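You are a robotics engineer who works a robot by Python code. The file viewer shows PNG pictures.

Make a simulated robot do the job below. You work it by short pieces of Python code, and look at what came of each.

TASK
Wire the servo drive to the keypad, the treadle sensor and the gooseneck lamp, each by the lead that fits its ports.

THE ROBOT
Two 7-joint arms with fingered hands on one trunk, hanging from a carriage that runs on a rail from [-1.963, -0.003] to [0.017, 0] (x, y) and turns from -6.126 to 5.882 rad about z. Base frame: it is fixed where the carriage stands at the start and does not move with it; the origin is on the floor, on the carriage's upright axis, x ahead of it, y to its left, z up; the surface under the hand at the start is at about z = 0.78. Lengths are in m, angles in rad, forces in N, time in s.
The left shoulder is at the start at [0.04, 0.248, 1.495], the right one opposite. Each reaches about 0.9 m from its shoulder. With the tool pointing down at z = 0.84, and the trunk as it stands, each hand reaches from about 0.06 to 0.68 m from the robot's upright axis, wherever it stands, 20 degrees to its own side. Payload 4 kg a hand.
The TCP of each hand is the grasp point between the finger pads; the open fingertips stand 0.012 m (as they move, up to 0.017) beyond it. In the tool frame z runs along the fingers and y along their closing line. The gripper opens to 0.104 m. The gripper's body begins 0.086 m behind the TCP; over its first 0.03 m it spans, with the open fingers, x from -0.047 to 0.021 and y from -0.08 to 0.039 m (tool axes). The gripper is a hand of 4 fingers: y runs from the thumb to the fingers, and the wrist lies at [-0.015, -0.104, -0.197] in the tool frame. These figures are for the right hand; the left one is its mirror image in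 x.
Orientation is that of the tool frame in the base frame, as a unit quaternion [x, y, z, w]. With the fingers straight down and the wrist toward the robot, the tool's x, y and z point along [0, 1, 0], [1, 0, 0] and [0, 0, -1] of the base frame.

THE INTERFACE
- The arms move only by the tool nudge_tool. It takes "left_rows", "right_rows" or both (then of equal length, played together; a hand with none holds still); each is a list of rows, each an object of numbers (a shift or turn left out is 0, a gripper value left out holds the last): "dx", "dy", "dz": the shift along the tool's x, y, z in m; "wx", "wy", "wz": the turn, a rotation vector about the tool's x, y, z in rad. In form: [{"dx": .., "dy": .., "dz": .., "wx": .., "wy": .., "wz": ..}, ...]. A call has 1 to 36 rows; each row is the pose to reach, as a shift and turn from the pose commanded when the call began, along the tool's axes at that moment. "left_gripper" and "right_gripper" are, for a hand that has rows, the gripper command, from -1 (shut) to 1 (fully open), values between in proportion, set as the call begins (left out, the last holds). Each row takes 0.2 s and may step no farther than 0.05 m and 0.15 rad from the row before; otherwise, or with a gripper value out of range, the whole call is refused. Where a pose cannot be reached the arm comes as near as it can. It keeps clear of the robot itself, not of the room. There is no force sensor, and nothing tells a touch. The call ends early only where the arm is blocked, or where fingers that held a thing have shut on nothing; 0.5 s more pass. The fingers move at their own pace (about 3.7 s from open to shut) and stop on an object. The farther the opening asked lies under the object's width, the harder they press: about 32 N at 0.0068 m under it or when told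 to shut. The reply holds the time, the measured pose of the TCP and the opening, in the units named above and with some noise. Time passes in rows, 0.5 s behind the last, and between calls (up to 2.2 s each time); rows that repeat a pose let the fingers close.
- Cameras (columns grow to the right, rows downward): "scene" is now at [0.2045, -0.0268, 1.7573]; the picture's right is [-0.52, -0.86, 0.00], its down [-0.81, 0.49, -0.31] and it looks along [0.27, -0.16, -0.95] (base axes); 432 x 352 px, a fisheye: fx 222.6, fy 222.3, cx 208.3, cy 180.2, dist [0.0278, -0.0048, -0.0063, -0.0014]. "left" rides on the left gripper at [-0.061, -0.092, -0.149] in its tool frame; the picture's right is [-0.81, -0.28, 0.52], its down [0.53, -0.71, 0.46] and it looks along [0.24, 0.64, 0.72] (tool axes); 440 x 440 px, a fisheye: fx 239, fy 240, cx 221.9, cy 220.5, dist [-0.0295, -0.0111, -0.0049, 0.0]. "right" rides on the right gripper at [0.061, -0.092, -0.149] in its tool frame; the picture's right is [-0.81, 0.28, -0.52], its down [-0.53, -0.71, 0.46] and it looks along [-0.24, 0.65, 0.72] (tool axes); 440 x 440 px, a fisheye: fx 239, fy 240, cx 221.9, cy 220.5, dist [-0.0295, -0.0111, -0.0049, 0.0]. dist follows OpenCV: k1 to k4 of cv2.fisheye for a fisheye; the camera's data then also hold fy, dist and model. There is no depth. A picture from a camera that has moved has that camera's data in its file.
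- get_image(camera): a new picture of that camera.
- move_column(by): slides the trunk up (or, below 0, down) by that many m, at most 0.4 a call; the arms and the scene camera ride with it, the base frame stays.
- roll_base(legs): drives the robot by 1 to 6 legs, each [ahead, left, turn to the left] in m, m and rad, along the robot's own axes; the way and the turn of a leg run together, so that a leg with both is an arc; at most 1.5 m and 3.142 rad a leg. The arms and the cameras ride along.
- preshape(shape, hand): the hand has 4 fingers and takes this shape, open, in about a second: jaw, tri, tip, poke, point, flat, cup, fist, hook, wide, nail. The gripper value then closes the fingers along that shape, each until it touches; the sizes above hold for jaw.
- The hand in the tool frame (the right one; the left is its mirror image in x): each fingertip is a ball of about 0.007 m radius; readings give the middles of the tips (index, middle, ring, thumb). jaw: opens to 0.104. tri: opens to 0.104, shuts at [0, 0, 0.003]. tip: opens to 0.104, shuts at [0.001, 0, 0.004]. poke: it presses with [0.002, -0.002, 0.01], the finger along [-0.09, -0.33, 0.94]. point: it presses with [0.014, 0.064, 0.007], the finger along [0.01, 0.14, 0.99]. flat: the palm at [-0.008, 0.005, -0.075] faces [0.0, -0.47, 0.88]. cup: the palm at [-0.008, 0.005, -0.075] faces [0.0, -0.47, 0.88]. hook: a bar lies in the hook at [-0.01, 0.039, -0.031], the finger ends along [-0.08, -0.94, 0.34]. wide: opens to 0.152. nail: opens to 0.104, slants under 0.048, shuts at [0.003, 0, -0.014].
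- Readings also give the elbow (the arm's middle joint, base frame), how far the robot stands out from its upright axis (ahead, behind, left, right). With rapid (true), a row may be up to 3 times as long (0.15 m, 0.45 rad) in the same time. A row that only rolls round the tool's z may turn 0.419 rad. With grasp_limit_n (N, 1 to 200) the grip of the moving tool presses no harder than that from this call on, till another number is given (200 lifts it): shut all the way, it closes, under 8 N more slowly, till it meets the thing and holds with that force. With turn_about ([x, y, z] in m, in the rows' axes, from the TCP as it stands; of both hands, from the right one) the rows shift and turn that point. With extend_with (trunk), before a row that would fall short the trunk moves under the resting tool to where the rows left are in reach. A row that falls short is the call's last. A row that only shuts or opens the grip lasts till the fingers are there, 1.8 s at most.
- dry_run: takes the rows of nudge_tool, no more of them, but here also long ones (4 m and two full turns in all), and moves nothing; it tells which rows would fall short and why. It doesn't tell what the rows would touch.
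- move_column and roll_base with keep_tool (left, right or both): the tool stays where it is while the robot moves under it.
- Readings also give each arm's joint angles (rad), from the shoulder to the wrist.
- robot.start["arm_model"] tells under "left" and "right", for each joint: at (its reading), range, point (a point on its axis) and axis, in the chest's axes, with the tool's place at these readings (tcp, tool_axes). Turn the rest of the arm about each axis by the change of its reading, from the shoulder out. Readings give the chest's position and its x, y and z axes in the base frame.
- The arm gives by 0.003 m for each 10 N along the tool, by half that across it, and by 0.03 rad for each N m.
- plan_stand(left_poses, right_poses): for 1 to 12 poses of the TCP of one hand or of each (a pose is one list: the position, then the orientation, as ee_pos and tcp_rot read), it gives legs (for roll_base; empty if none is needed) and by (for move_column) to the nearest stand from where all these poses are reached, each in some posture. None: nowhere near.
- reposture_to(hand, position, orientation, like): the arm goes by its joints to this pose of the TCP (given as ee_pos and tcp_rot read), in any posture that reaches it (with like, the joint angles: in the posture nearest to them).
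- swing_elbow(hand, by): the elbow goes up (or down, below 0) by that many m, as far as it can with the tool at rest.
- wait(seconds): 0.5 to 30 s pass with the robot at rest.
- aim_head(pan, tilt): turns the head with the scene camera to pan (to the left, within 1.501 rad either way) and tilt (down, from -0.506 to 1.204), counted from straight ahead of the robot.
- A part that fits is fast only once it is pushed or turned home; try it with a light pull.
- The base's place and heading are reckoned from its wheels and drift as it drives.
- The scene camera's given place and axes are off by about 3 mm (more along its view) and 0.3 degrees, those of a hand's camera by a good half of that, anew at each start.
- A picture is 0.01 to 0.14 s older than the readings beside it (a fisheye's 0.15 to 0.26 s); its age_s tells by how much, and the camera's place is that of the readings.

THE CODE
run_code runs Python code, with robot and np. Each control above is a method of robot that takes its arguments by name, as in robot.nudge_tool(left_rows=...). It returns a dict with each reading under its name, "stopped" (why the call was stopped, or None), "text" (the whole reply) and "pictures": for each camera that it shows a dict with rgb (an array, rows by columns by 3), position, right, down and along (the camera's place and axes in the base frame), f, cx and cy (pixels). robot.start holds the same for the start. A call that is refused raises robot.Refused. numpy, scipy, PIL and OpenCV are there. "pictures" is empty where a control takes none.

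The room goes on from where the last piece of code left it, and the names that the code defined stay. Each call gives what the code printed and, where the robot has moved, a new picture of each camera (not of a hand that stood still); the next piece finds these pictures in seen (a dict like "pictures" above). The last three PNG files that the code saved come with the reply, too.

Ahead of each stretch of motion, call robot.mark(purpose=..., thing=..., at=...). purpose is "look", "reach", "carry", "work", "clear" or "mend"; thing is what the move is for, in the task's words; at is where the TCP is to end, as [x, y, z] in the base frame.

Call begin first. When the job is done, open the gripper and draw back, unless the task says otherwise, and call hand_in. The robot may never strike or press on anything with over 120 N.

Request:
begin()

```text
The code runs in /workdir/runs/start0.
t: 0.0
left_ee_pos: [0.5121, 0.4496, 1.2328]
left_tcp_rot: [0.707, 0.707, 0.0, 0.0]
left_opening: 0.1035
left_shape: jaw
left_fingertips: [[-0.0054, 0.0581, 0.0031], [0.0116, 0.0594, 0.0045], [0.0286, 0.0603, -0.0004], [-0.0008, -0.059, 0.0019]]
left_joint angles: [0.119, 0.716, 0.255, 1.95, 0.745, -1.492, 0.065]
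left_elbow: [0.0977, 0.4665, 1.2587]
right_ee_pos: [0.3895, -0.2941, 1.2006]
right_tcp_rot: [0.707, 0.707, -0.001, -0.001]
right_opening: 0.1036
right_shape: jaw
right_fingertips: [[0.0064, 0.058, 0.0026], [-0.0113, 0.0592, 0.0045], [-0.0283, 0.0582, -0.0009], [0.0009, -0.0588, 0.0021]]
right_joint angles: [-0.251, 0.527, 0.141, 2.51, 0.435, -1.578, 0.34]
right_elbow: [-0.0005, -0.4156, 1.2192]
trunk travel left (down, up): [-0.617, 0.146]
robot x, y, heading: [-0.0006, 0.0002, -0.002]
stands out: [0.587, 0.094, 0.543, 0.49]
chest position: [0.0008, -0.0, 1.4945]
chest axes: [[1.0, 0.0, 0.0], [0.0, 1.0, 0.0], [0.0, 0.0, 1.0]]
head pan, tilt: [-0.543, 1.251]
at 0 s; pictures: scene, right, left
```

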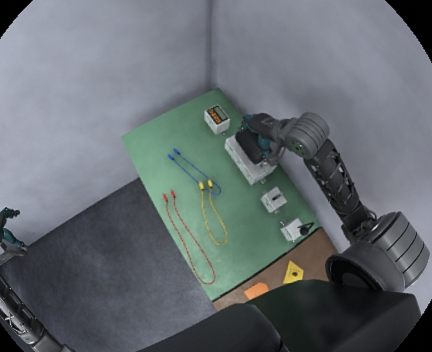

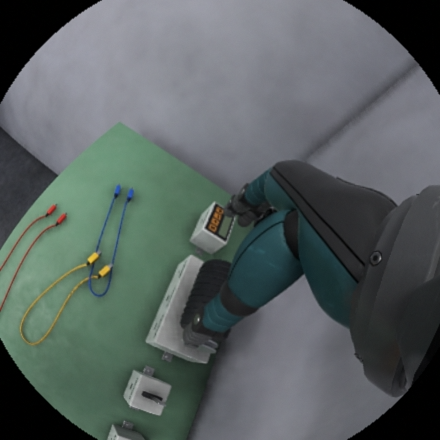

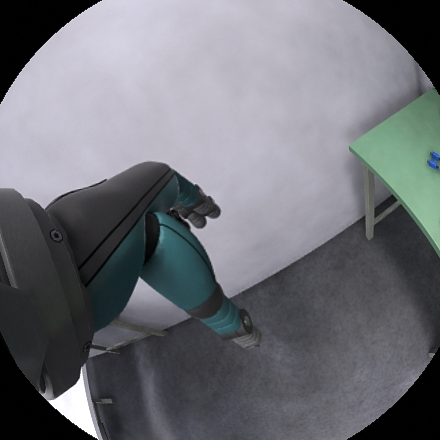

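```python
import cv2, json
from PIL import Image
print(robot.start.keys())
for k,v in robot.start.items():
    if k not in('pictures','text'): print(k,v)
for c,p in robot.start['pictures'].items():
    print(c,{k:v for k,v in p.items() if k!='rgb'})
def up(p,name,box=None,s=3):
    im=p['rgb'] if isinstance(p,dict) else p
    if box: im=im[box[1]:box[3],box[0]:box[2]]
    im=cv2.resize(np.asarray(im,np.uint8),None,fx=s,fy=s,interpolation=cv2.INTER_CUBIC)
    Image.fromarray(im).save(name)
up(robot.start['pictures']['scene'],'a.png',(110,70,350,320),4)
up(robot.start['pictures']['right'],'b.png',(0,150,260,440),4)
```

```text
dict_keys(['stopped', 'text', 't', 'left_ee_pos', 'left_tcp_rot', 'left_opening', 'left_shape', 'left_fingertips', 'left_joint angles', 'left_elbow', 'right_ee_pos', 'right_tcp_rot', 'right_opening', 'right_shape', 'right_fingertips', 'right_joint angles', 'right_elbow', 'trunk travel left (down, up)', 'robot x, y, heading', 'stands out', 'chest position', 'chest axes', 'head pan, tilt', 'pictures', 'arm_model'])
stopped None
t 0.0
left_ee_pos [0.5121, 0.4496, 1.2328]
left_tcp_rot [0.707, 0.707, 0.0, 0.0]
left_opening 0.1035
left_shape jaw
left_fingertips [[-0.0054, 0.0581, 0.0031], [0.0116, 0.0594, 0.0045], [0.0286, 0.0603, -0.0004], [-0.0008, -0.059, 0.0019]]
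left_joint angles [0.119, 0.716, 0.255, 1.95, 0.745, -1.492, 0.065]
left_elbow [0.0977, 0.4665, 1.2587]
right_ee_pos [0.3895, -0.2941, 1.2006]
right_tcp_rot [0.707, 0.707, -0.001, -0.001]
right_opening 0.1036
right_shape jaw
right_fingertips [[0.0064, 0.058, 0.0026], [-0.0113, 0.0592, 0.0045], [-0.0283, 0.0582, -0.0009], [0.0009, -0.0588, 0.0021]]
right_joint angles [-0.251, 0.527, 0.141, 2.51, 0.435, -1.578, 0.34]
right_elbow [-0.0005, -0.4156, 1.2192]
trunk travel left (down, up) [-0.617, 0.146]
robot x, y, heading [-0.0006, 0.0002, -0.002]
stands out [0.587, 0.094, 0.543, 0.49]
chest position [0.0008, -0.0, 1.4945]
chest axes [[1.0, 0.0, 0.0], [0.0, 1.0, 0.0], [0.0, 0.0, 1.0]]
head pan, tilt [-0.543, 1.251]
arm_model {'left': {'at': [0.11833, 0.71524, 0.25569, 1.94953, 0.74473, -1.49243, 0.06528], 'range': [[-1.15192, 2.96706], [-0.40143, 2.56563], [-2.56563, 2.56563], [0.03491, 2.51327], [-2.86234, 2.86234], [-2.00713, 2.00713], [-3.00197, 3.00197]], 'point': [[0.04, 0.1765, 0.0], [0.04, 0.2483, 0.0], [0.0487, 0.3121, -0.0729], [0.0978, 0.467, -0.2346], [0.2058, 0.4805, -0.1926], [0.4069, 0.465, -0.0644], [0.44, 0.465, -0.1083]], 'axis': [[0.0, -1.0, 0.0], [0.993, 0.0, 0.118], [-0.0891, -0.6558, 0.7496], [0.326, -0.7304, -0.6003], [-0.8416, 0.0651, -0.5362], [-0.0522, -0.9979, -0.0392], [-0.6018, 0.0001, 0.7987]], 'slides': [False, False, False, False, False, False, False], 'tcp': [0.5114, 0.45, -0.2617], 'tool_axes': [[0.0001, 1.0, -0.0001], [1.0, -0.0001, 0.0], [0.0, -0.0001, -1.0]]}, 'right': {'at': [-0.25063, 0.52622, 0.14102, 2.50996, 0.43476, -1.57708, 0.34016], 'range': [[-1.15192, 2.96706], [-0.40143, 2.56563], [-2.56563, 2.56563], [0.03491, 2.51327], [-2.86234, 2.86234], [-2.00713, 2.00713], [-3.00197, 3.00197]], 'point': [[0.04, -0.1765, 0.0], [0.04, -0.2483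, 0.0], [0.0191, -0.2972, -0.0815], [0.0004, -0.415, -0.2772], [0.1051, -0.3896, -0.2326], [0.2843, -0.3098, -0.096], [0.3174, -0.3098, -0.14]], 'axis': [[0.0, -1.0, 0.0], [-0.9687, 0.0, 0.2481], [-0.2145, -0.5023, -0.8377], [-0.0128, -0.8561, 0.5166], [0.7498, 0.3336, 0.5714], [0.2671, -0.9427, 0.2], [0.6007, 0.0006, -0.7995]], 'slides': [False, False, False, False, False, False, False], 'tcp': [0.3885, -0.2947, -0.2934], 'tool_axes': [[-0.0004, 1.0, 0.0004], [1.0, 0.0004, -0.0014], [-0.0014, 0.0004, -1.0]]}}
scene {'position': array([ 0.2045, -0.0268,  1.7573]), 'right': array([-0.5163, -0.8564,  0.    ]), 'down': array([-0.8131,  0.4902, -0.3139]), 'along': array([ 0.2689, -0.1621, -0.9494]), 'f': 222.6, 'cx': 208.3, 'cy': 180.2, 'fy': 222.3, 'dist': array([ 0.0278, -0.0048, -0.0063, -0.0014]), 'model': 'fisheye', 'age_s': 0.204}
right {'position': array([ 0.2955, -0.2336,  1.3514]), 'right': array([ 0.2745, -0.8116,  0.5157]), 'down': array([-0.7141, -0.5312, -0.456 ]), 'along': array([ 0.6441, -0.2431, -0.7254]), 'f': 239.0, 'cx': 221.9, 'cy': 220.5, 'fy': 240.0, 'dist': array([-0.0295, -0.0111, -0.0049,  0.    ]), 'model': 'fisheye', 'age_s': 0.253}
left {'position': array([0.4189, 0.388 , 1.3814]), 'right': array([-0.2757, -0.8099, -0.5176]), 'down': array([-0.7127,  0.5336, -0.4553]), 'along': array([ 0.6451,  0.2433, -0.7244]), 'f': 239.0, 'cx': 221.9, 'cy': 220.5, 'fy': 240.0, 'dist': array([-0.0295, -0.0111, -0.0049,  0.    ]), 'model': 'fisheye', 'age_s': 0.204}
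at 0 s; pictures: a.png, b.png
```

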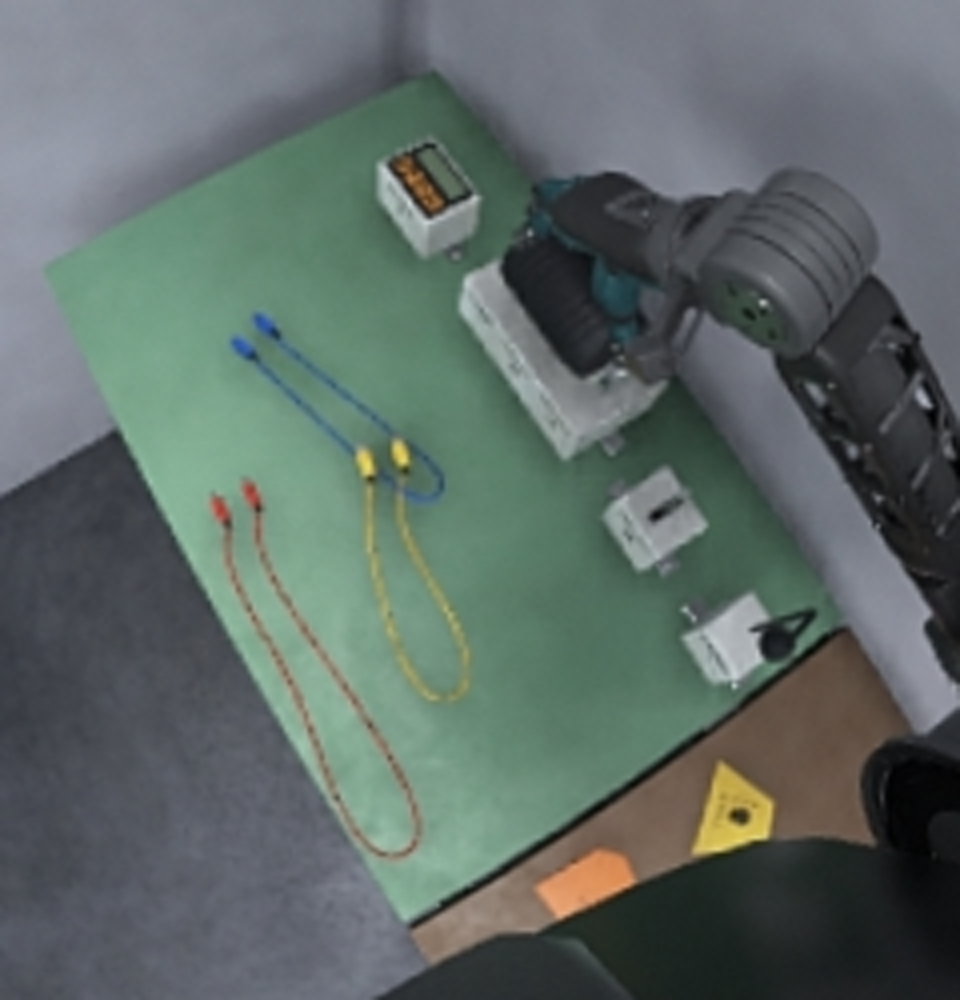

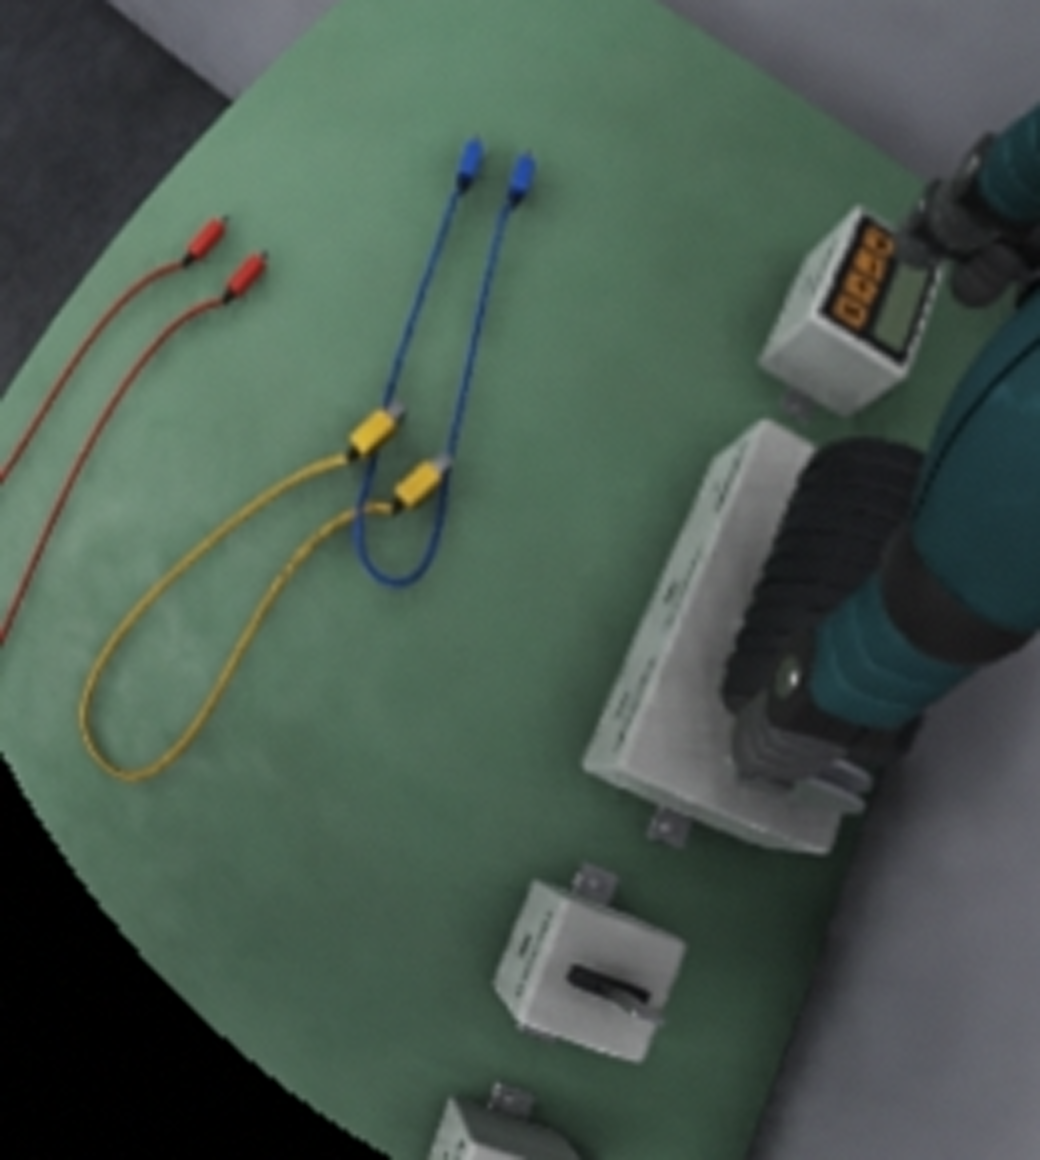

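```python
from scipy.spatial.transform import Rotation as Rot
def ray(p,u,v):
    x=(u-p['cx'])/p['f']; y=(v-p['cy'])/p.get('fy',p['f'])
    td=np.hypot(x,y); k=p['dist']; th=td
    for _ in range(20):
        f=th*(1+k[0]*th**2+k[1]*th**4+k[2]*th**6+k[3]*th**8)-td
        df=1+3*k[0]*th**2+5*k[1]*th**4+7*k[2]*th**6+9*k[3]*th**8
        th-=f/df
    s=np.sin(th)/max(td,1e-9)
    d=x*s*np.array(p['right'])+y*s*np.array(p['down'])+np.cos(th)*np.array(p['along'])
    return d/np.linalg.norm(d)
def proj(p,P):
    P=np.asarray(P,float); d=P-p['position']
    x=d@p['right']; y=d@p['down']; z=d@p['along']
    r=np.hypot(x,y); th=np.arctan2(r,z); k=p['dist']
    td=th*(1+k[0]*th**2+k[1]*th**4+k[2]*th**6+k[3]*th**8)
    s=td/np.maximum(r,1e-9)
    return np.stack([p['cx']+p['f']*x*s,p['cy']+p.get('fy',p['f'])*y*s],-1)
def onz(p,u,v,z):
    d=ray(p,u,v); o=p['position']; return o+d*(z-o[2])/d[2]
def onplane(p,u,v,P0,n):
    d=ray(p,u,v); o=p['position']; return o+d*((np.array(P0)-o)@n)/(d@n)
def tri(obs):
    A=np.zeros((3,3));b=np.zeros(3)
    for p,u,v in obs:
        d=ray(p,u,v); M=np.eye(3)-np.outer(d,d); A+=M; b+=M@p['position']
    X=np.linalg.solve(A,b)
    return X,[np.round(proj(p,X)-[u,v],1) for p,u,v in obs]
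def rect(p,O,ex,ey,w,h,res,name=None):
    us=np.arange(int(w/res))*res; vs=np.arange(int(h/res))*res
    U,V=np.meshgrid(us,vs)
    P=np.array(O)+U[...,None]*np.array(ex)+V[...,None]*np.array(ey)
    m=proj(p,P).astype(np.float32)
    im=cv2.remap(np.asarray(p['rgb']).astype(np.float32),m[...,0],m[...,1],cv2.INTER_CUBIC)
    im=np.clip(im,0,255).astype(np.uint8)
    if name: Image.fromarray(im).save(name)
    return im
np.set_printoptions(precision=4,suppress=True)
S=robot.start['pictures']['scene']; R=robot.start['pictures']['right']
def sa(x,y): return (S,110+(x+.5)/4-.5,70+(y+.5)/4-.5)
def rb(x,y): return (R,(x+.5)/4-.5,150+(y+.5)/4-.5)
for n,a,b in [('blue1',(244,348),(471,162)),('blue2',(265,324),(523,177)),('red1',(220,508),(207,238)),('red2',(251,494),(247,274)),('y1',(366,463),(373,431)),('y2',(401,455),(419,483)),('drive near bottom corner',(565,458),(587,768)),('keypad bottom',(426,257),(762,358)),('keypad top',(431,222),(823,317))]:
    print(n,*tri([sa(*a),rb(*b)]))
print('tablecorner',tri([sa(45,268),(R,120,122)]))
for n,a in [('c1',(45,268)),('c2',(432,70)),('c3',(845,625)),('c4',(410,922))]: print(n,onz(*sa(*a),0.78))
im=rect(S,[0.9,0.2,0.78],[0,-1,0],[-1,0,0],1.0,1.2,0.001)
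for x in np.arange(-0.3,0.91,0.1):
    r=int((0.9-x)*1000); cv2.line(im,(0,r),(20,r),(255,255,0)); cv2.putText(im,'%.1f'%x,(22,r+4),0,0.45,(255,255,0))
for y in np.arange(-0.8,0.21,0.1):
    c=int((0.2-y)*1000); cv2.line(im,(c,0),(c,20),(255,255,0)); cv2.putText(im,'%.1f'%y,(c-10,35),0,0.45,(255,255,0))
Image.fromarray(im).save('a.png')
```

```text
blue1 [ 0.6776 -0.0993  0.7841] [array([-0. , -0.1]), array([-0.1,  0.1])]
blue2 [ 0.6938 -0.1366  0.7814] [array([ 0. , -0.1]), array([-0.1,  0.1])]
red1 [0.5146 0.0185 0.7812] [array([0.1, 0.3]), array([ 0.4, -0.4])]
red2 [ 0.5125 -0.0205  0.778 ] [array([0.1, 0.2]), array([ 0.2, -0.3])]
y1 [ 0.4745 -0.1518  0.7839] [array([0.1, 0.2]), array([ 0.3, -0.4])]
y2 [ 0.4644 -0.1923  0.7771] [array([0.1, 0.1]), array([ 0.2, -0.2])]
drive near bottom corner [ 0.3617 -0.3595  0.7658] [array([0.6, 0.4]), array([-0.1, -1.4])]
keypad bottom [ 0.6674 -0.3517  0.7906] [array([ 0.1, -0.2]), array([-0.3,  0. ])]
keypad top [ 0.673  -0.361   0.8601] [array([ 0.3, -0.5]), array([-1.,  0.])]
tablecorner (array([0.9347, 0.076 , 0.7734]), [array([ 0.1, -0.4]), array([-0.5,  0.2])])
c1 [0.9276 0.0765 0.78  ]
c2 [ 0.9356 -0.5299  0.78  ]
c3 [ 0.0099 -0.533   0.78  ]
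c4 [0.0123 0.0701 0.78  ]
at 0 s; pictures: a.png
```

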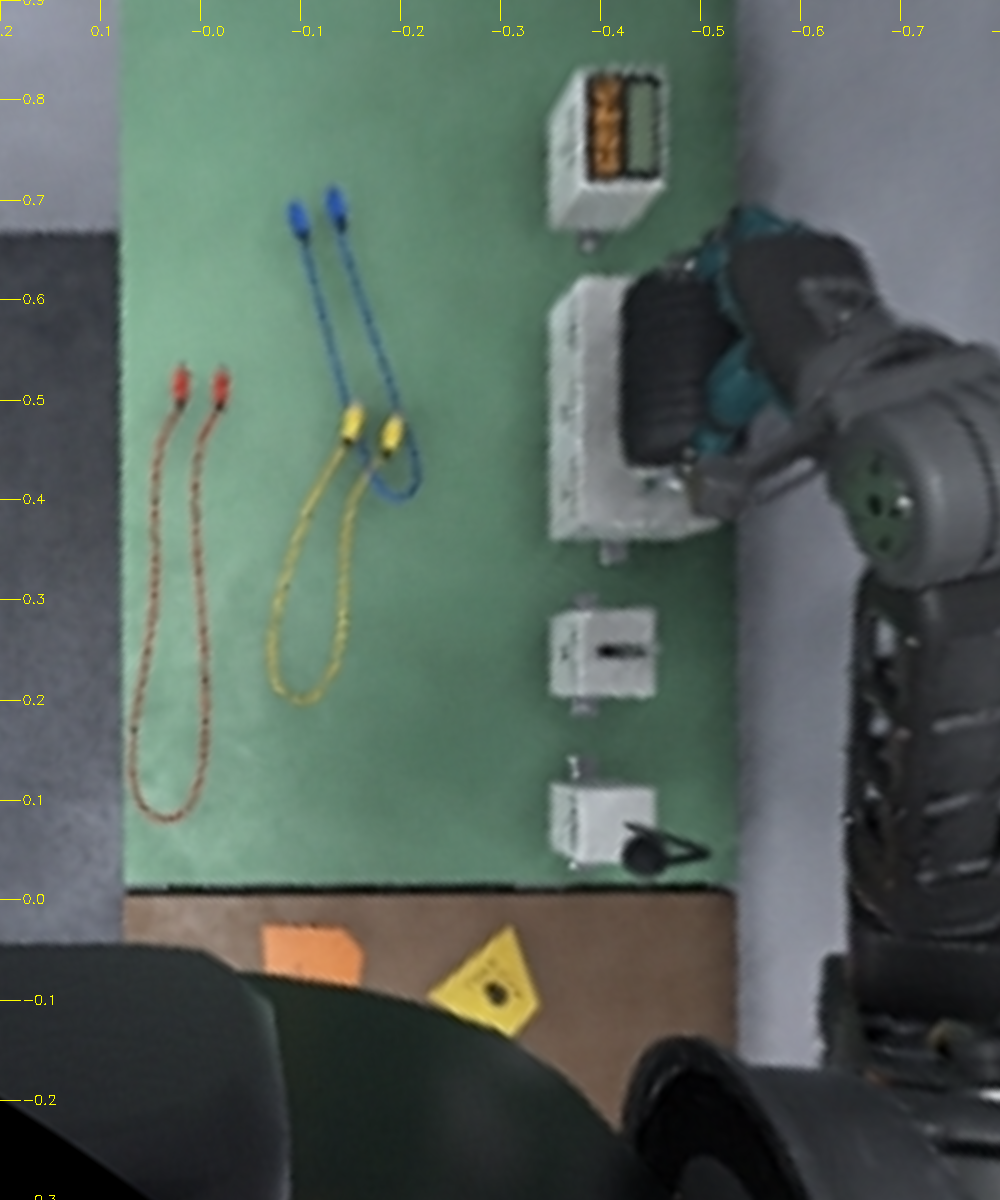

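```python
import time
def snap(cam,n=6):
    ps=[]
    for i in range(n):
        r=robot.get_image(camera=cam); ps.append(r['pictures'][cam])
    p=dict(ps[-1]); p['rgb']=np.mean([q['rgb'].astype(np.float32) for q in ps],0)
    for k in('position','right','down','along'): p[k]=np.mean([q[k] for q in ps],0)
    p['last']=r
    return p
t0=time.time()
r=robot.get_image(camera='right'); print(r['text'], r.keys())
R0=snap('right',8); S0=snap('scene',8); print(time.time()-t0)
print(S0['last']['text'])
up(R0,'a.png',(30,170,230,390),5)
up(S0,'b.png',None,3)
up(robot.start['pictures']['left'],'c.png',None,2)
```

```text
taken dict_keys(['stopped', 'text', 'taken', 'pictures'])
5.605311155319214
taken
at 0 s; pictures: a.png, b.png, c.png
```

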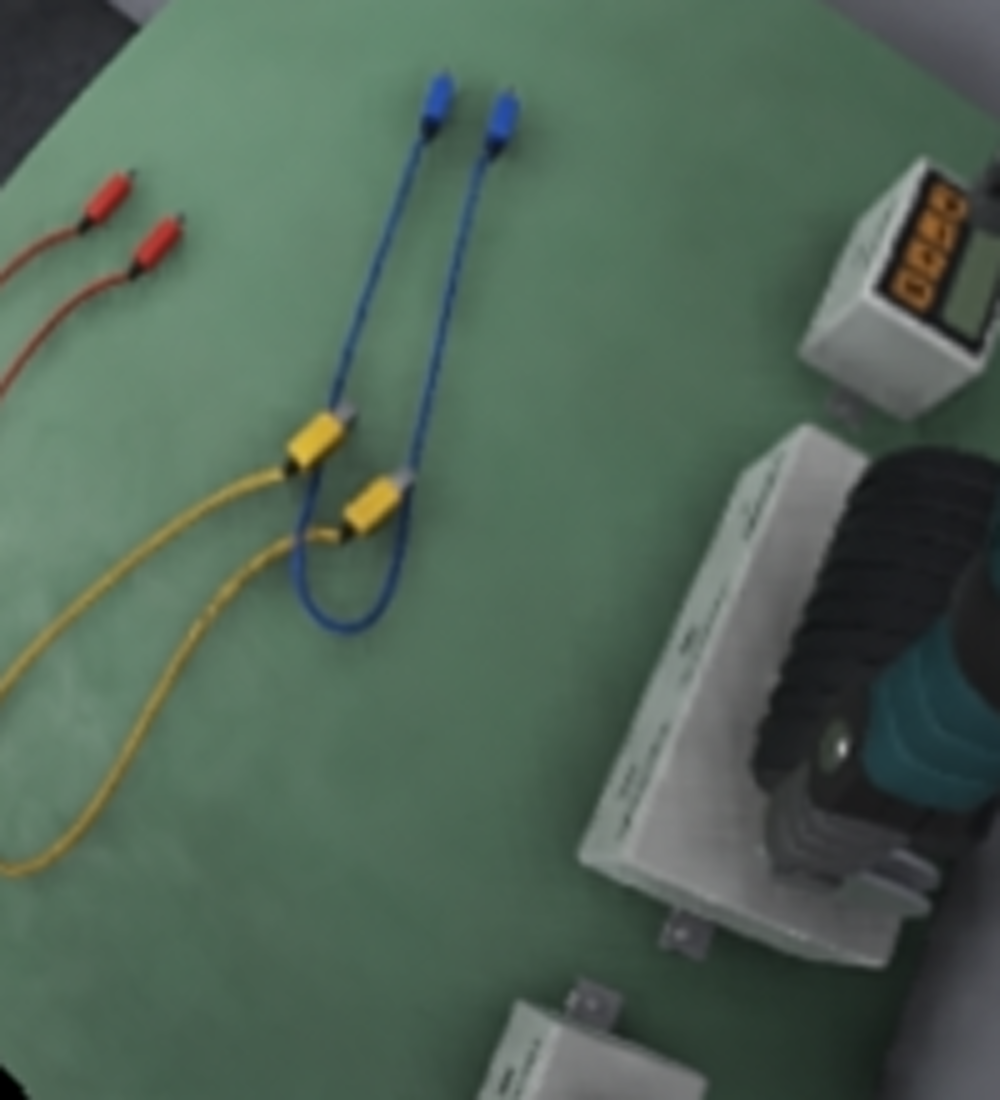

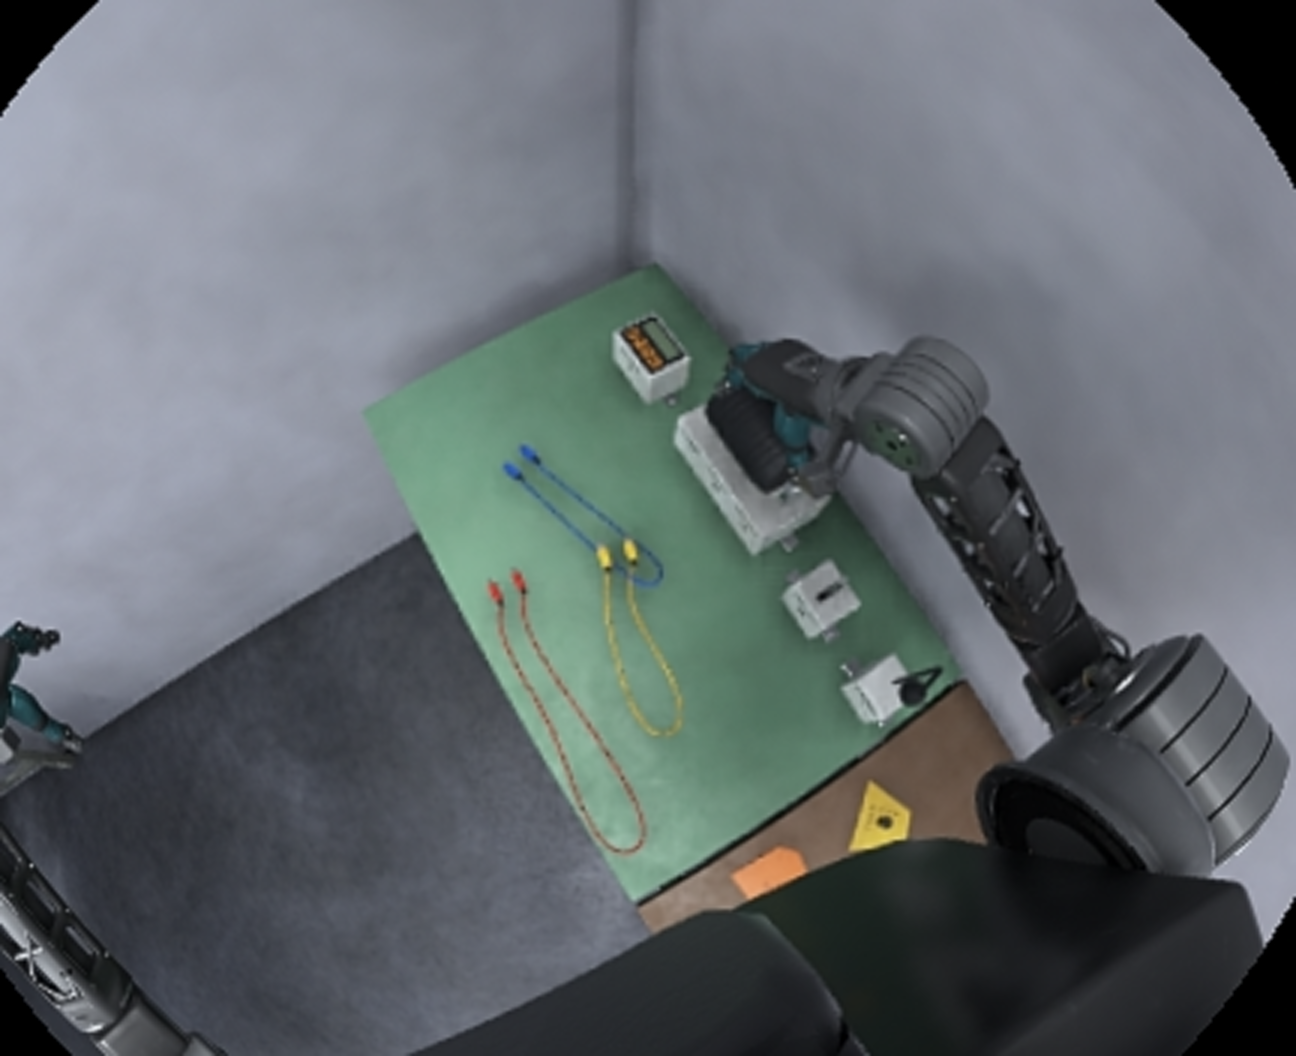

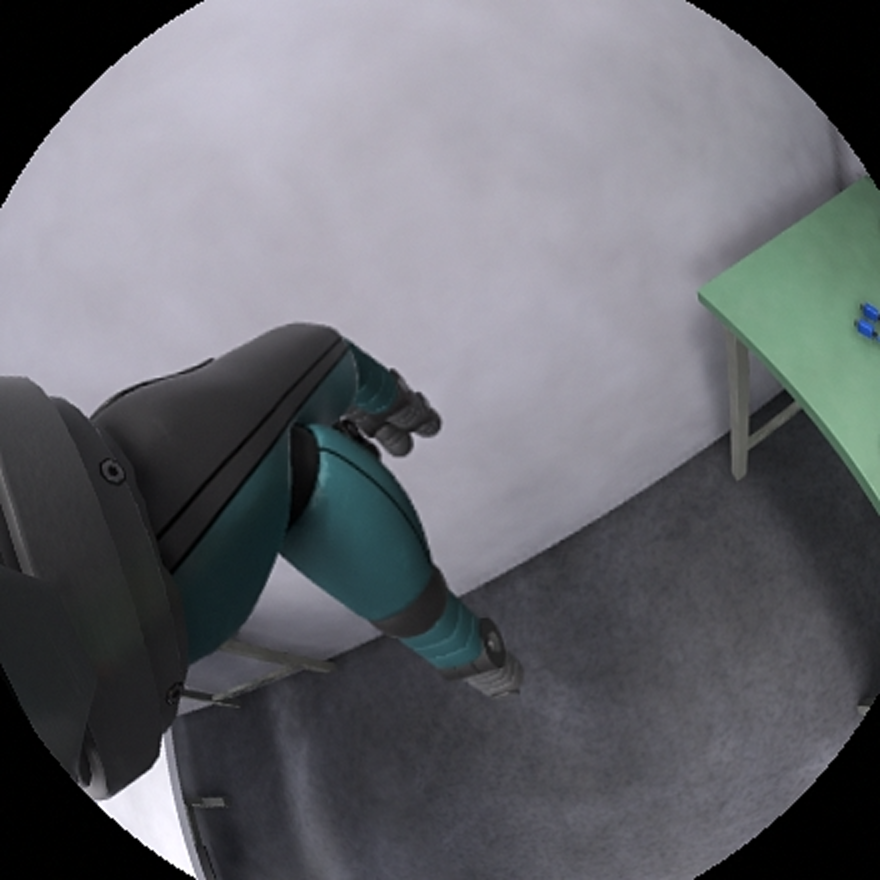

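```python
L=robot.start['pictures']['left']
print('front wall',onz(S0,100,200,0),onz(S0,136,179,0),onz(L,300,260,0))
wx=onz(S0,100,200,0)[0]
print('corner',onplane(S0,626/3,200/3,[wx,0,0],np.array([1.,0,0])),onplane(S0,630/3,50/3,[wx,0,0],np.array([1.,0,0])))
print('other table leg',onz(L,166,333,0),onz(L,118,352,0),onz(L,112,402,0),onz(L,85,360,0.78),onz(L,100,435,0.78))
AM=robot.start['arm_model']
def fk(hand,q):
    m=AM[hand]; Rm=np.eye(3); t=np.zeros(3); pts=[]; axs=[]
    for i in range(7):
        p=np.array(m['point'][i]); a=np.array(m['axis'][i]); a=a/np.linalg.norm(a)
        pts.append(Rm@p+t); axs.append(Rm@a)
        Ri=Rot.from_rotvec(a*(q[i]-m['at'][i])).as_matrix()
        t=Rm@(p-Ri@p)+t; Rm=Rm@Ri
    return Rm@np.array(m['tcp'])+t, Rm@np.array(m['tool_axes']).T, np.array(pts), np.array(axs)
def ik(hand,P,Rt,q0,chest,head,it=150,center=0.05):
    C=Rot.from_euler('z',head).as_matrix(); P=C.T@(np.array(P)-chest); Rt=C.T@Rt
    rg=np.array(AM[hand]['range']); q=np.array(q0,float); mid=rg.mean(1); hw=(rg[:,1]-rg[:,0])/2
    for k in range(it):
        p,Rm,pts,axs=fk(hand,q)
        e=np.r_[P-p,0.3*Rot.from_matrix(Rt@Rm.T).as_rotvec()]
        J=np.vstack([np.cross(axs,p-pts).T,0.3*axs.T])
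        Jp=J.T@np.linalg.inv(J@J.T+1e-4*np.eye(6))
        dq=Jp@e
        if k<it-15: dq+=(np.eye(7)-Jp@J)@(-center*((q-mid)/hw)**3*3)
        dq*=min(1,0.3/max(np.abs(dq).max(),1e-9))
        q=np.clip(q+dq,rg[:,0]+0.02,rg[:,1]-0.02)
    return q,np.linalg.norm(e),C@pts[3]+chest,np.min(np.minimum(q-rg[:,0],rg[:,1]-q))
def Rdown(yaw,tilt=0,lean=0):
    # yaw: heading of tool y; tilt about tool y; lean about tool x
    R0_=np.array([[0,1,0],[1,0,0],[0,0,-1.]]).T
    return Rot.from_euler('z',yaw).as_matrix()@R0_@Rot.from_euler('x',lean).as_matrix()@Rot.from_euler('y',tilt).as_matrix()
qr=robot.start['right_joint angles']; ql=robot.start['left_joint angles']
ports=[(0.71,-0.33),(0.55,-0.33),(0.4,-0.33),(0.25,-0.33),(0.08,-0.33)]
plugs=[(0.69,-0.13),(0.47,-0.17),(0.51,0)]
for hand,q0,heads,yp,yg in [('right',qr,[0,0.5,1.0],0,np.pi/2),('left',ql,[-0.5,-1.0,-1.5],0,np.pi/2),('left',ql,[-1.5,-2.0],-np.pi,-np.pi/2)]:
  for h in heads:
    for cz in [1.35]:
        print(hand,h,cz,yp)
        for xy in ports:
            q,e,el,mg=ik(hand,[*xy,0.82],Rdown(yp),q0,np.array([0,0,cz]),h); print('  port',xy,round(e,3),el.round(2),round(mg,2),q.round(2))
        for xy in plugs:
            q,e,el,mg=ik(hand,[*xy,0.79],Rdown(yg),q0,np.array([0,0,cz]),h); print('  plug',xy,round(e,3),el.round(2),round(mg,2),q.round(2))
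```

```text
front wall [1.0339 0.5761 0.    ] [1.033  0.2006 0.    ] [1.02   0.4686 0.    ]
corner [ 1.0339 -0.5292  0.8645] [ 1.0339 -0.5359  1.194 ]
other table leg [0.994  1.6126 0.    ] [0.9878 2.2908 0.    ] [0.4757 2.5655 0.    ] [0.6794 1.5368 0.78  ] [0.2437 1.5496 0.78  ]
right 0 1.35 0
  port (0.71, -0.33) 0.0 [ 0.28 -0.34  1.15] 0.58 [ 0.78  0.35 -0.64  0.61  0.65 -0.62  0.08]
  port (0.55, -0.33) 0.0 [ 0.12 -0.45  1.11] 1.0 [ 0.23  0.73 -0.57  1.52  0.43 -0.79  0.54]
  port (0.4, -0.33) 0.0 [ 0.01 -0.5   1.15] 0.56 [-0.29  0.94 -0.4   1.95  0.2  -0.75  0.85]
  port (0.25, -0.33) 0.0 [-0.18 -0.37  1.15] 0.22 [-0.93  0.38  0.14  2.2   0.24 -0.64  0.19]
  port (0.08, -0.33) 0.034 [-0.23 -0.14  1.2 ] 0.02 [-1.13 -0.38  0.52  2.24  1.08 -0.7  -1.22]
  plug (0.69, -0.13) 0.078 [ 0.3  -0.27  1.16] 0.13 [ 0.99  0.02 -0.73  0.16  1.38 -1.11 -1.81]
  plug (0.47, -0.17) 0.0 [ 0.18 -0.41  1.1 ] 0.93 [ 0.44  0.58 -0.81  1.3   1.39 -1.08 -1.35]
  plug (0.51, 0) 0.0 [ 0.25 -0.29  1.1 ] 0.6 [ 0.64  0.2  -0.98  1.    1.27 -0.99 -1.19]
right 0.5 1.35 0
  port (0.71, -0.33) 0.0 [ 0.26 -0.37  1.1 ] 1.07 [-0.07  0.67  0.22  1.28  0.56 -0.77  0.2 ]
  port (0.55, -0.33) 0.0 [ 0.1  -0.35  1.07] 0.66 [-0.49  0.28  0.56  1.81  0.43 -0.86  0.07]
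  port (0.4, -0.33) 0.0 [-0.04 -0.32  1.12] 0.29 [-0.86 -0.01  0.6   2.1   0.48 -0.71 -0.05]
  port (0.25, -0.33) 0.013 [-0.13 -0.24  1.2 ] 0.02 [-1.13 -0.38  0.62  2.2   0.88 -0.52 -0.63]
  port (0.08, -0.33) 0.646 [-0.13 -0.23  1.19] 0.02 [-1.13 -0.38  0.4   2.42 -0.56  1.05  0.83]
  plug (0.69, -0.13) 0.0 [ 0.38 -0.27  1.13] 0.61 [ 0.54  0.57 -0.22  0.65  1.33 -1.21 -1.66]
  plug (0.47, -0.17) 0.0 [ 0.21 -0.44  1.14] 0.72 [-0.43  0.84 -0.04  1.68  1.47 -0.9  -1.31]
  plug (0.51, 0) 0.0 [ 0.32 -0.36  1.12] 0.97 [ 0.18  0.79 -0.66  1.55  1.29 -0.78 -0.91]
right 1.0 1.35 0
  port (0.71, -0.33) 0.0 [ 0.27 -0.23  1.06] 0.65 [-0.33  0.25  1.29  1.4   0.6  -0.93 -0.36]
  port (0.55, -0.33) 0.0 [ 0.12 -0.22  1.07] 0.22 [-0.53 -0.18  1.33  1.81  0.73 -0.91 -0.43]
  port (0.4, -0.33) 0.005 [ 0.   -0.27  1.2 ] 0.02 [-1.11 -0.38  0.91  2.    0.97 -0.47 -0.34]
  port (0.25, -0.33) 0.679 [-0.   -0.27  1.2 ] 0.02 [-1.13 -0.38  0.48  2.46 -0.46  0.84  1.16]
  port (0.08, -0.33) 0.0 [ 0.27 -0.39  1.2 ] 0.14 [-1.01  0.72 -1.31  1.73  2.02  1.69 -0.2 ]
  plug (0.69, -0.13) 0.0 [ 0.37 -0.25  1.1 ] 0.71 [-0.3   0.61  0.72  1.08  1.35 -1.29 -1.63]
  plug (0.47, -0.17) 0.0 [ 0.16 -0.31  1.11] 0.37 [-0.79  0.08  0.85  1.77  1.31 -1.26 -1.63]
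  plug (0.51, 0) 0.0 [ 0.25 -0.3   1.09] 0.51 [-0.64  0.36  0.45  1.81  1.16 -0.99 -1.14]
left -0.5 1.35 0
  port (0.71, -0.33) 0.088 [ 0.35 -0.    1.18] 0.02 [ 1.06 -0.27 -0.31  0.05 -0.52 -0.79  1.24]
  port (0.55, -0.33) 0.0 [ 0.3  -0.04  1.18] 0.05 [ 0.89 -0.36 -0.97  0.28 -0.11 -1.    1.49]
  port (0.4, -0.33) 0.0 [0.26 0.03 1.09] 0.17 [ 0.54 -0.23 -1.06  0.96 -0.29 -1.42  1.59]
  port (0.25, -0.33) 0.0 [0.16 0.03 1.07] 0.04 [ 0.25 -0.36 -1.1   1.08 -0.58 -1.56  1.65]
  port (0.08, -0.33) 0.116 [0.11 0.05 1.06] 0.02 [ 0.09 -0.38 -1.37  0.94 -0.62 -1.69  1.89]
  plug (0.69, -0.13) 0.082 [0.38 0.01 1.2 ] 0.23 [ 0.84 -0.17 -0.01  0.42 -0.57 -1.65  2.3 ]
  plug (0.47, -0.17) 0.0 [ 0.28 -0.    1.13] 0.06 [ 0.64 -0.34 -0.32  0.54 -0.42 -1.8   2.57]
  plug (0.51, 0) 0.0 [0.21 0.09 1.05] 0.17 [ 0.22 -0.23  0.    1.26 -0.78 -1.82  2.09]
left -1.0 1.35 0
  port (0.71, -0.33) 0.0 [ 0.42 -0.03  1.12] 0.7 [ 0.66  0.3  -0.38  0.75 -0.15 -1.07  1.25]
  port (0.55, -0.33) 0.0 [0.35 0.02 1.06] 0.61 [ 0.33  0.21 -0.4   1.31 -0.32 -1.4   1.38]
  port (0.4, -0.33) 0.0 [0.27 0.04 1.03] 0.44 [ 0.15  0.04 -0.51  1.5  -0.53 -1.57  1.49]
  port (0.25, -0.33) 0.0 [0.19 0.03 1.03] 0.26 [ 0.04 -0.14 -0.7   1.49 -0.73 -1.68  1.65]
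  port (0.08, -0.33) 0.001 [0.12 0.   1.06] 0.02 [ 0.02 -0.38 -0.94  1.22 -0.81 -1.79  1.92]
  plug (0.69, -0.13) 0.0 [ 0.39 -0.07  1.13] 0.44 [ 0.75  0.06  0.86  0.6  -1.11 -1.56  2.14]
  plug (0.47, -0.17) 0.0 [ 0.2  -0.04  1.06] 0.06 [ 0.24 -0.34  0.39  1.34 -0.9  -1.88  2.24]
  plug (0.51, 0) 0.0 [0.18 0.04 1.03] 0.11 [-0.02 -0.29  0.58  1.7  -0.83 -1.77  1.93]
left -1.5 1.35 0
  port (0.71, -0.33) 0.0 [ 0.37 -0.05  1.05] 0.72 [ 0.04  0.32  0.6   1.34 -0.28 -1.17  0.98]
  port (0.55, -0.33) 0.0 [0.31 0.01 1.03] 0.56 [-0.18  0.16  0.34  1.74 -0.4  -1.39  1.24]
  port (0.4, -0.33) 0.0 [0.26 0.04 1.03] 0.44 [-0.27  0.05  0.03  1.89 -0.58 -1.56  1.47]
  port (0.25, -0.33) 0.0 [0.21 0.03 1.03] 0.29 [-0.27 -0.08 -0.28  1.85 -0.79 -1.72  1.68]
  port (0.08, -0.33) 0.0 [ 0.15 -0.01  1.04] 0.13 [-0.16 -0.27 -0.57  1.57 -0.91 -1.86  1.95]
  plug (0.69, -0.13) 0.0 [ 0.34 -0.19  1.08] 0.54 [ 0.57  0.14  1.55  1.17 -1.22 -1.46  1.76]
  plug (0.47, -0.17) 0.012 [ 0.16 -0.1   1.05] 0.02 [ 0.18 -0.38  1.03  1.73 -0.93 -1.78  2.03]
  plug (0.51, 0) 0.013 [ 0.17 -0.18  1.08] 0.02 [ 0.52 -0.38  1.83  1.9  -1.07 -1.28  1.48]
left -1.5 1.35 -3.141592653589793
  port (0.71, -0.33) 0.055 [ 0.5  -0.18  1.21] 0.26 [ 0.54  0.89 -0.16  0.41  1.28 -1.74 -2.51]
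  port (0.55, -0.33) 0.0 [ 0.52 -0.06  1.16] 0.54 [ 0.12  0.97 -0.29  1.06  1.69 -1.46 -2.09]
  port (0.4, -0.33) 0.0 [ 0.52 -0.03  1.17] 0.83 [-0.02  1.02 -0.43  1.54  1.69 -1.17 -1.72]
  port (0.25, -0.33) 0.0 [ 0.51 -0.06  1.15] 0.74 [ 0.16  0.97 -0.78  1.78  1.49 -0.97 -1.32]
  port (0.08, -0.33) 0.0 [ 0.44 -0.11  1.1 ] 0.71 [ 0.34  0.67 -1.05  1.8   1.12 -0.94 -0.89]
  plug (0.69, -0.13) 0.0 [0.38 0.09 1.08] 0.73 [-0.42  0.37  1.04  1.27  1.19 -1.19 -1.36]
  plug (0.47, -0.17) 0.0 [0.28 0.19 1.11] 0.36 [-0.79  0.07  0.62  1.94  1.   -0.83 -0.9 ]
  plug (0.51, 0) 0.0 [0.21 0.19 1.11] 0.23 [-0.78 -0.18  1.09  1.79  1.3  -1.16 -1.49]
left -2.0 1.35 -3.141592653589793
  port (0.71, -0.33) 0.045 [ 0.48 -0.24  1.2 ] 0.32 [-0.62  1.1   0.11  0.39  2.28 -1.59 -2.68]
  port (0.55, -0.33) 0.0 [ 0.45 -0.08  1.14] 0.35 [-0.69  0.57  0.91  1.2   1.45 -1.66 -2.22]
  port (0.4, -0.33) 0.0 [ 0.41 -0.02  1.13] 0.36 [-0.79  0.37  0.75  1.71  1.4  -1.49 -1.89]
  port (0.25, -0.33) 0.0 [ 0.42 -0.02  1.13] 0.31 [-0.84  0.41  0.42  2.    1.28 -1.21 -1.53]
  port (0.08, -0.33) 0.0 [ 0.47 -0.28  1.21] 0.42 [ 0.01  1.22 -0.98  2.1   0.89 -0.42 -0.35]
  plug (0.69, -0.13) 0.0 [0.37 0.   1.11] 0.48 [-0.67  0.19  1.62  0.99  1.37 -1.27 -1.63]
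  plug (0.47, -0.17) 0.009 [0.22 0.1  1.13] 0.02 [-0.83 -0.38  1.17  1.83  1.34 -0.92 -1.29]
  plug (0.51, 0) 0.021 [0.2  0.07 1.1 ] 0.02 [-0.61 -0.38  1.79  1.49  1.37 -1.39 -1.76]
at 0 s; pictures: none, as the robot has not moved
```

```python
print(Rdown(0,-0.5))
ports=[(0.71,-0.33),(0.55,-0.33),(0.47,-0.33),(0.4,-0.33),(0.24,-0.33),(0.075,-0.33)]
plugs=[(0.694,-0.137,1.75),(0.678,-0.1,1.75),(0.474,-0.152,1.4),(0.464,-0.192,1.4),(0.514,0.018,1.57),(0.512,-0.02,1.57)]
for tilt in [0,-0.3,-0.5]:
    poses=[[x,y,0.82,*Rot.from_matrix(Rdown(0,tilt)).as_quat()] for x,y in ports]+[[x,y,0.79,*Rot.from_matrix(Rdown(a,tilt)).as_quat()] for x,y,a in plugs]
    poses=[[float(v) for v in p] for p in poses]
    print(tilt,robot.plan_stand(left_poses=poses)['text'])
t0=time.time()
res=[]
for tilt in [-0.45]:
  for bx in [0,-0.1,-0.2]:
    for h in [-1.0,-1.3,-1.6,-1.9]:
      for cz in [1.25,1.35,1.45]:
        ms=[]
        for (x,y,a,z) in [(0.71,-0.33,0,.82),(0.4,-0.33,0,.82),(0.075,-0.33,0,.82),(0.075,-0.25,0,.85),(0.694,-0.137,1.75,.79),(0.464,-0.192,1.4,.79),(0.514,0.018,1.57,.79)]:
            q,e,el,mg=ik('left',[x,y,z],Rdown(a,tilt),ql,np.array([bx,0,cz]),h,it=60,center=0.1)
            ms.append(mg if e<0.002 else -e)
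        print(tilt,bx,h,cz,np.round(ms,2))
print(time.time()-t0)
```

```text
[[ 0.      1.      0.    ]
 [ 0.8776  0.     -0.4794]
 [-0.4794  0.     -0.8776]]
0 legs: [[0.0, 0.0, -1.047]]
by: -0.5
-0.3 legs: [[0.0, 0.0, -1.047]]
by: -0.4
-0.5 legs: [[0.0, 0.0, -1.047]]
by: -0.3
-0.45 0 -1.0 1.25 [0.81 0.54 0.14 0.26 0.23 0.09 0.12]
-0.45 0 -1.0 1.35 [0.72 0.55 0.17 0.31 0.36 0.13 0.16]
-0.45 0 -1.0 1.45 [ 0.17  0.49  0.12  0.29 -0.04  0.17  0.19]
-0.45 0 -1.3 1.25 [0.78 0.34 0.18 0.27 0.25 0.06 0.02]
-0.45 0 -1.3 1.35 [0.73 0.55 0.23 0.32 0.35 0.1  0.03]
-0.45 0 -1.3 1.45 [0.67 0.5  0.21 0.31 0.17 0.15 0.06]
-0.45 0 -1.6 1.25 [ 0.61  0.17  0.21  0.23  0.15  0.02 -0.06]
-0.45 0 -1.6 1.35 [0.6  0.44 0.26 0.32 0.28 0.02 0.54]
-0.45 0 -1.6 1.45 [0.64 0.4  0.26 0.31 0.13 0.06 0.89]
-0.45 0 -1.9 1.25 [ 0.48  0.08  0.22  0.17 -0.03 -0.01 -0.16]
-0.45 0 -1.9 1.35 [ 0.49  0.23  0.26  0.3  -0.01  0.59 -0.09]
-0.45 0 -1.9 1.45 [0.59 0.21 0.26 0.27 0.13 0.81 0.9 ]
-0.45 -0.1 -1.0 1.25 [0.84 0.64 0.28 0.36 0.48 0.16 0.18]
-0.45 -0.1 -1.0 1.35 [-0.    0.61  0.32  0.45 -0.04  0.21  0.22]
-0.45 -0.1 -1.0 1.45 [-0.09  0.52  0.29  0.43 -0.1   0.23  0.27]
-0.45 -0.1 -1.3 1.25 [0.91 0.43 0.33 0.24 0.56 0.13 0.07]
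-0.45 -0.1 -1.3 1.35 [0.87 0.58 0.37 0.47 0.41 0.17 0.1 ]
-0.45 -0.1 -1.3 1.45 [-0.02  0.51  0.36  0.46 -0.06  0.24  0.18]
-0.45 -0.1 -1.6 1.25 [ 0.82  0.27  0.32  0.13 -0.01  0.04 -0.09]
-0.45 -0.1 -1.6 1.35 [ 0.84  0.42  0.38  0.4  -0.03  0.08 -0.05]
-0.45 -0.1 -1.6 1.45 [ 0.38  0.38  0.38  0.44 -0.08  0.17  0.65]
-0.45 -0.1 -1.9 1.25 [ 0.76  0.16  0.17  0.03 -0.09 -0.01 -0.18]
-0.45 -0.1 -1.9 1.35 [ 0.79  0.18  0.35  0.27 -0.05  0.71 -0.09]
-0.45 -0.1 -1.9 1.45 [ 0.33  0.17  0.34  0.33 -0.14  0.62  0.85]
-0.45 -0.2 -1.0 1.25 [-0.04  0.73  0.4   0.25 -0.07  0.25  0.28]
-0.45 -0.2 -1.0 1.35 [-0.08  0.67  0.44  0.52 -0.11  0.31  0.33]
-0.45 -0.2 -1.0 1.45 [-0.13  0.55  0.4   0.53 -0.17 -0.02  0.47]
-0.45 -0.2 -1.3 1.25 [ 0.55  0.6   0.36  0.11 -0.02  0.22  0.25]
-0.45 -0.2 -1.3 1.35 [-0.04  0.64  0.48  0.39 -0.07  0.28  0.3 ]
-0.45 -0.2 -1.3 1.45 [-0.13  0.56  0.45  0.53 -0.13  0.42  0.45]
-0.45 -0.2 -1.6 1.25 [ 0.81  0.46  0.19 -0.02 -0.14  0.21 -0.13]
-0.45 -0.2 -1.6 1.35 [-0.02  0.46  0.45  0.28 -0.18  0.27 -0.03]
-0.45 -0.2 -1.6 1.45 [-0.07  0.44  0.44  0.43 -0.16  0.42  0.3 ]
-0.45 -0.2 -1.9 1.25 [ 0.75  0.24  0.06 -0.04 -0.16 -0.07 -0.21]
-0.45 -0.2 -1.9 1.35 [-0.05  0.26  0.35  0.08 -0.2   0.45 -0.12]
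-0.45 -0.2 -1.9 1.45 [-0.07  0.31  0.34  0.24 -0.18  0.33  0.32]
4.281074285507202
at 0 s; pictures: scene
```

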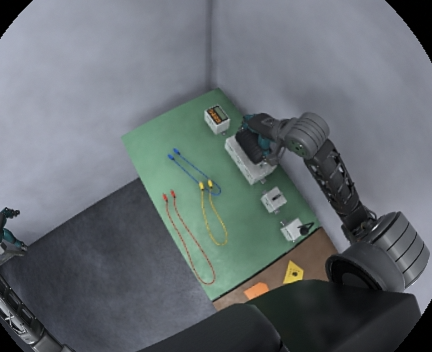

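```python
def pose(P,Rm): return [float(v) for v in [*P,*Rot.from_matrix(Rm).as_quat()]]
for sh in [0,0.04,0.08]:
  for tilt in [-0.3,-0.5]:
    poses=[pose([x+sh,y,0.82],Rdown(0,tilt)) for x,y in ports]+[pose([x+sh,y,0.79],Rdown(a,tilt)) for x,y,a in plugs]
    print(sh,tilt,robot.plan_stand(left_poses=poses)['text'].replace('\n',' '))
last=robot.start
CMD={h:(np.array(last[h+'_ee_pos']),Rot.from_quat(last[h+'_tcp_rot']).as_matrix()) for h in('left','right')}
def mkrows(hand,path):
    P0,R0_=CMD[hand]; rows=[]
    for P,Rm in path:
        d=R0_.T@(np.array(P)-P0); w=Rot.from_matrix(R0_.T@Rm).as_rotvec()
        rows.append(dict(zip(['dx','dy','dz','wx','wy','wz'],[float(v) for v in [*d,*w]])))
    return rows
def line(A,B,step=0.035,rstep=0.12,n=None):
    (P0,R0_),(P1,R1)=A,B; P0=np.array(P0,float);P1=np.array(P1,float)
    w=Rot.from_matrix(R0_.T@R1).as_rotvec()
    if n is None: n=max(1,int(np.ceil(max(np.linalg.norm(P1-P0)/step,np.linalg.norm(w)/rstep)-1e-6)))
    return [(P0+(P1-P0)*s,R0_@Rot.from_rotvec(w*s).as_matrix()) for s in np.arange(1,n+1)/n]
print(Rdown(0,0,0.35))
Rt=Rdown(0,0,0.35); Pt=np.array([0.29,-0.29,1.15])
print(ik('right',Pt,Rt,qr,np.array([0,0,1.4945]),0))
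print(robot.dry_run(right_rows=mkrows('right',line(CMD['right'],(Pt,Rt))))['text'])
cs=np.array([[x,y,z] for x in(-.047,.024) for y in(-.068,.074) for z in(-.129,.011)])
print(np.linalg.norm((Pt+cs@Rt.T)[:,:2],axis=1))
```

```text
0 -0.3 legs: [[0.0, 0.0, -1.047]] by: -0.4
0 -0.5 legs: [[0.0, 0.0, -1.047]] by: -0.3
0.04 -0.3 legs: [[0.0, 0.0, -1.047]] by: -0.5
0.04 -0.5 legs: [[0.0, 0.0, -1.047]] by: -0.5
0.08 -0.3 legs: [[0.0, 0.0, -1.571]] by: -0.3
0.08 -0.5 legs: [[0.0, 0.0, -1.047]] by: -0.5
[[ 0.      0.9394 -0.3429]
 [ 1.      0.      0.    ]
 [ 0.     -0.3429 -0.9394]]
(array([-0.5802,  1.2929,  0.1271,  2.4933,  0.8165, -1.3318,  0.9284]), np.float64(0.028557848176240765), array([ 0.0187, -0.5614,  1.4065]), np.float64(0.020000000000000018))
right hand would fall short: row 1, 2, 3, 4 (row 1: joint 4 at its end (1 is at the shoulder); short by 0.019 m and 0.052 rad; the last pose is in reach with the trunk moved by 0.05 m; with extend_with the robot looks for a place from which the rows are in reach)
right fingertips at the last pose, as now bent (base frame): [[0.343, -0.285, 1.128], [0.343, -0.302, 1.127], [0.345, -0.319, 1.131], [0.233, -0.291, 1.169]]
[0.432  0.4037 0.5259 0.49   0.3793 0.3467 0.4835 0.4442]
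at 0 s; pictures: scene
```

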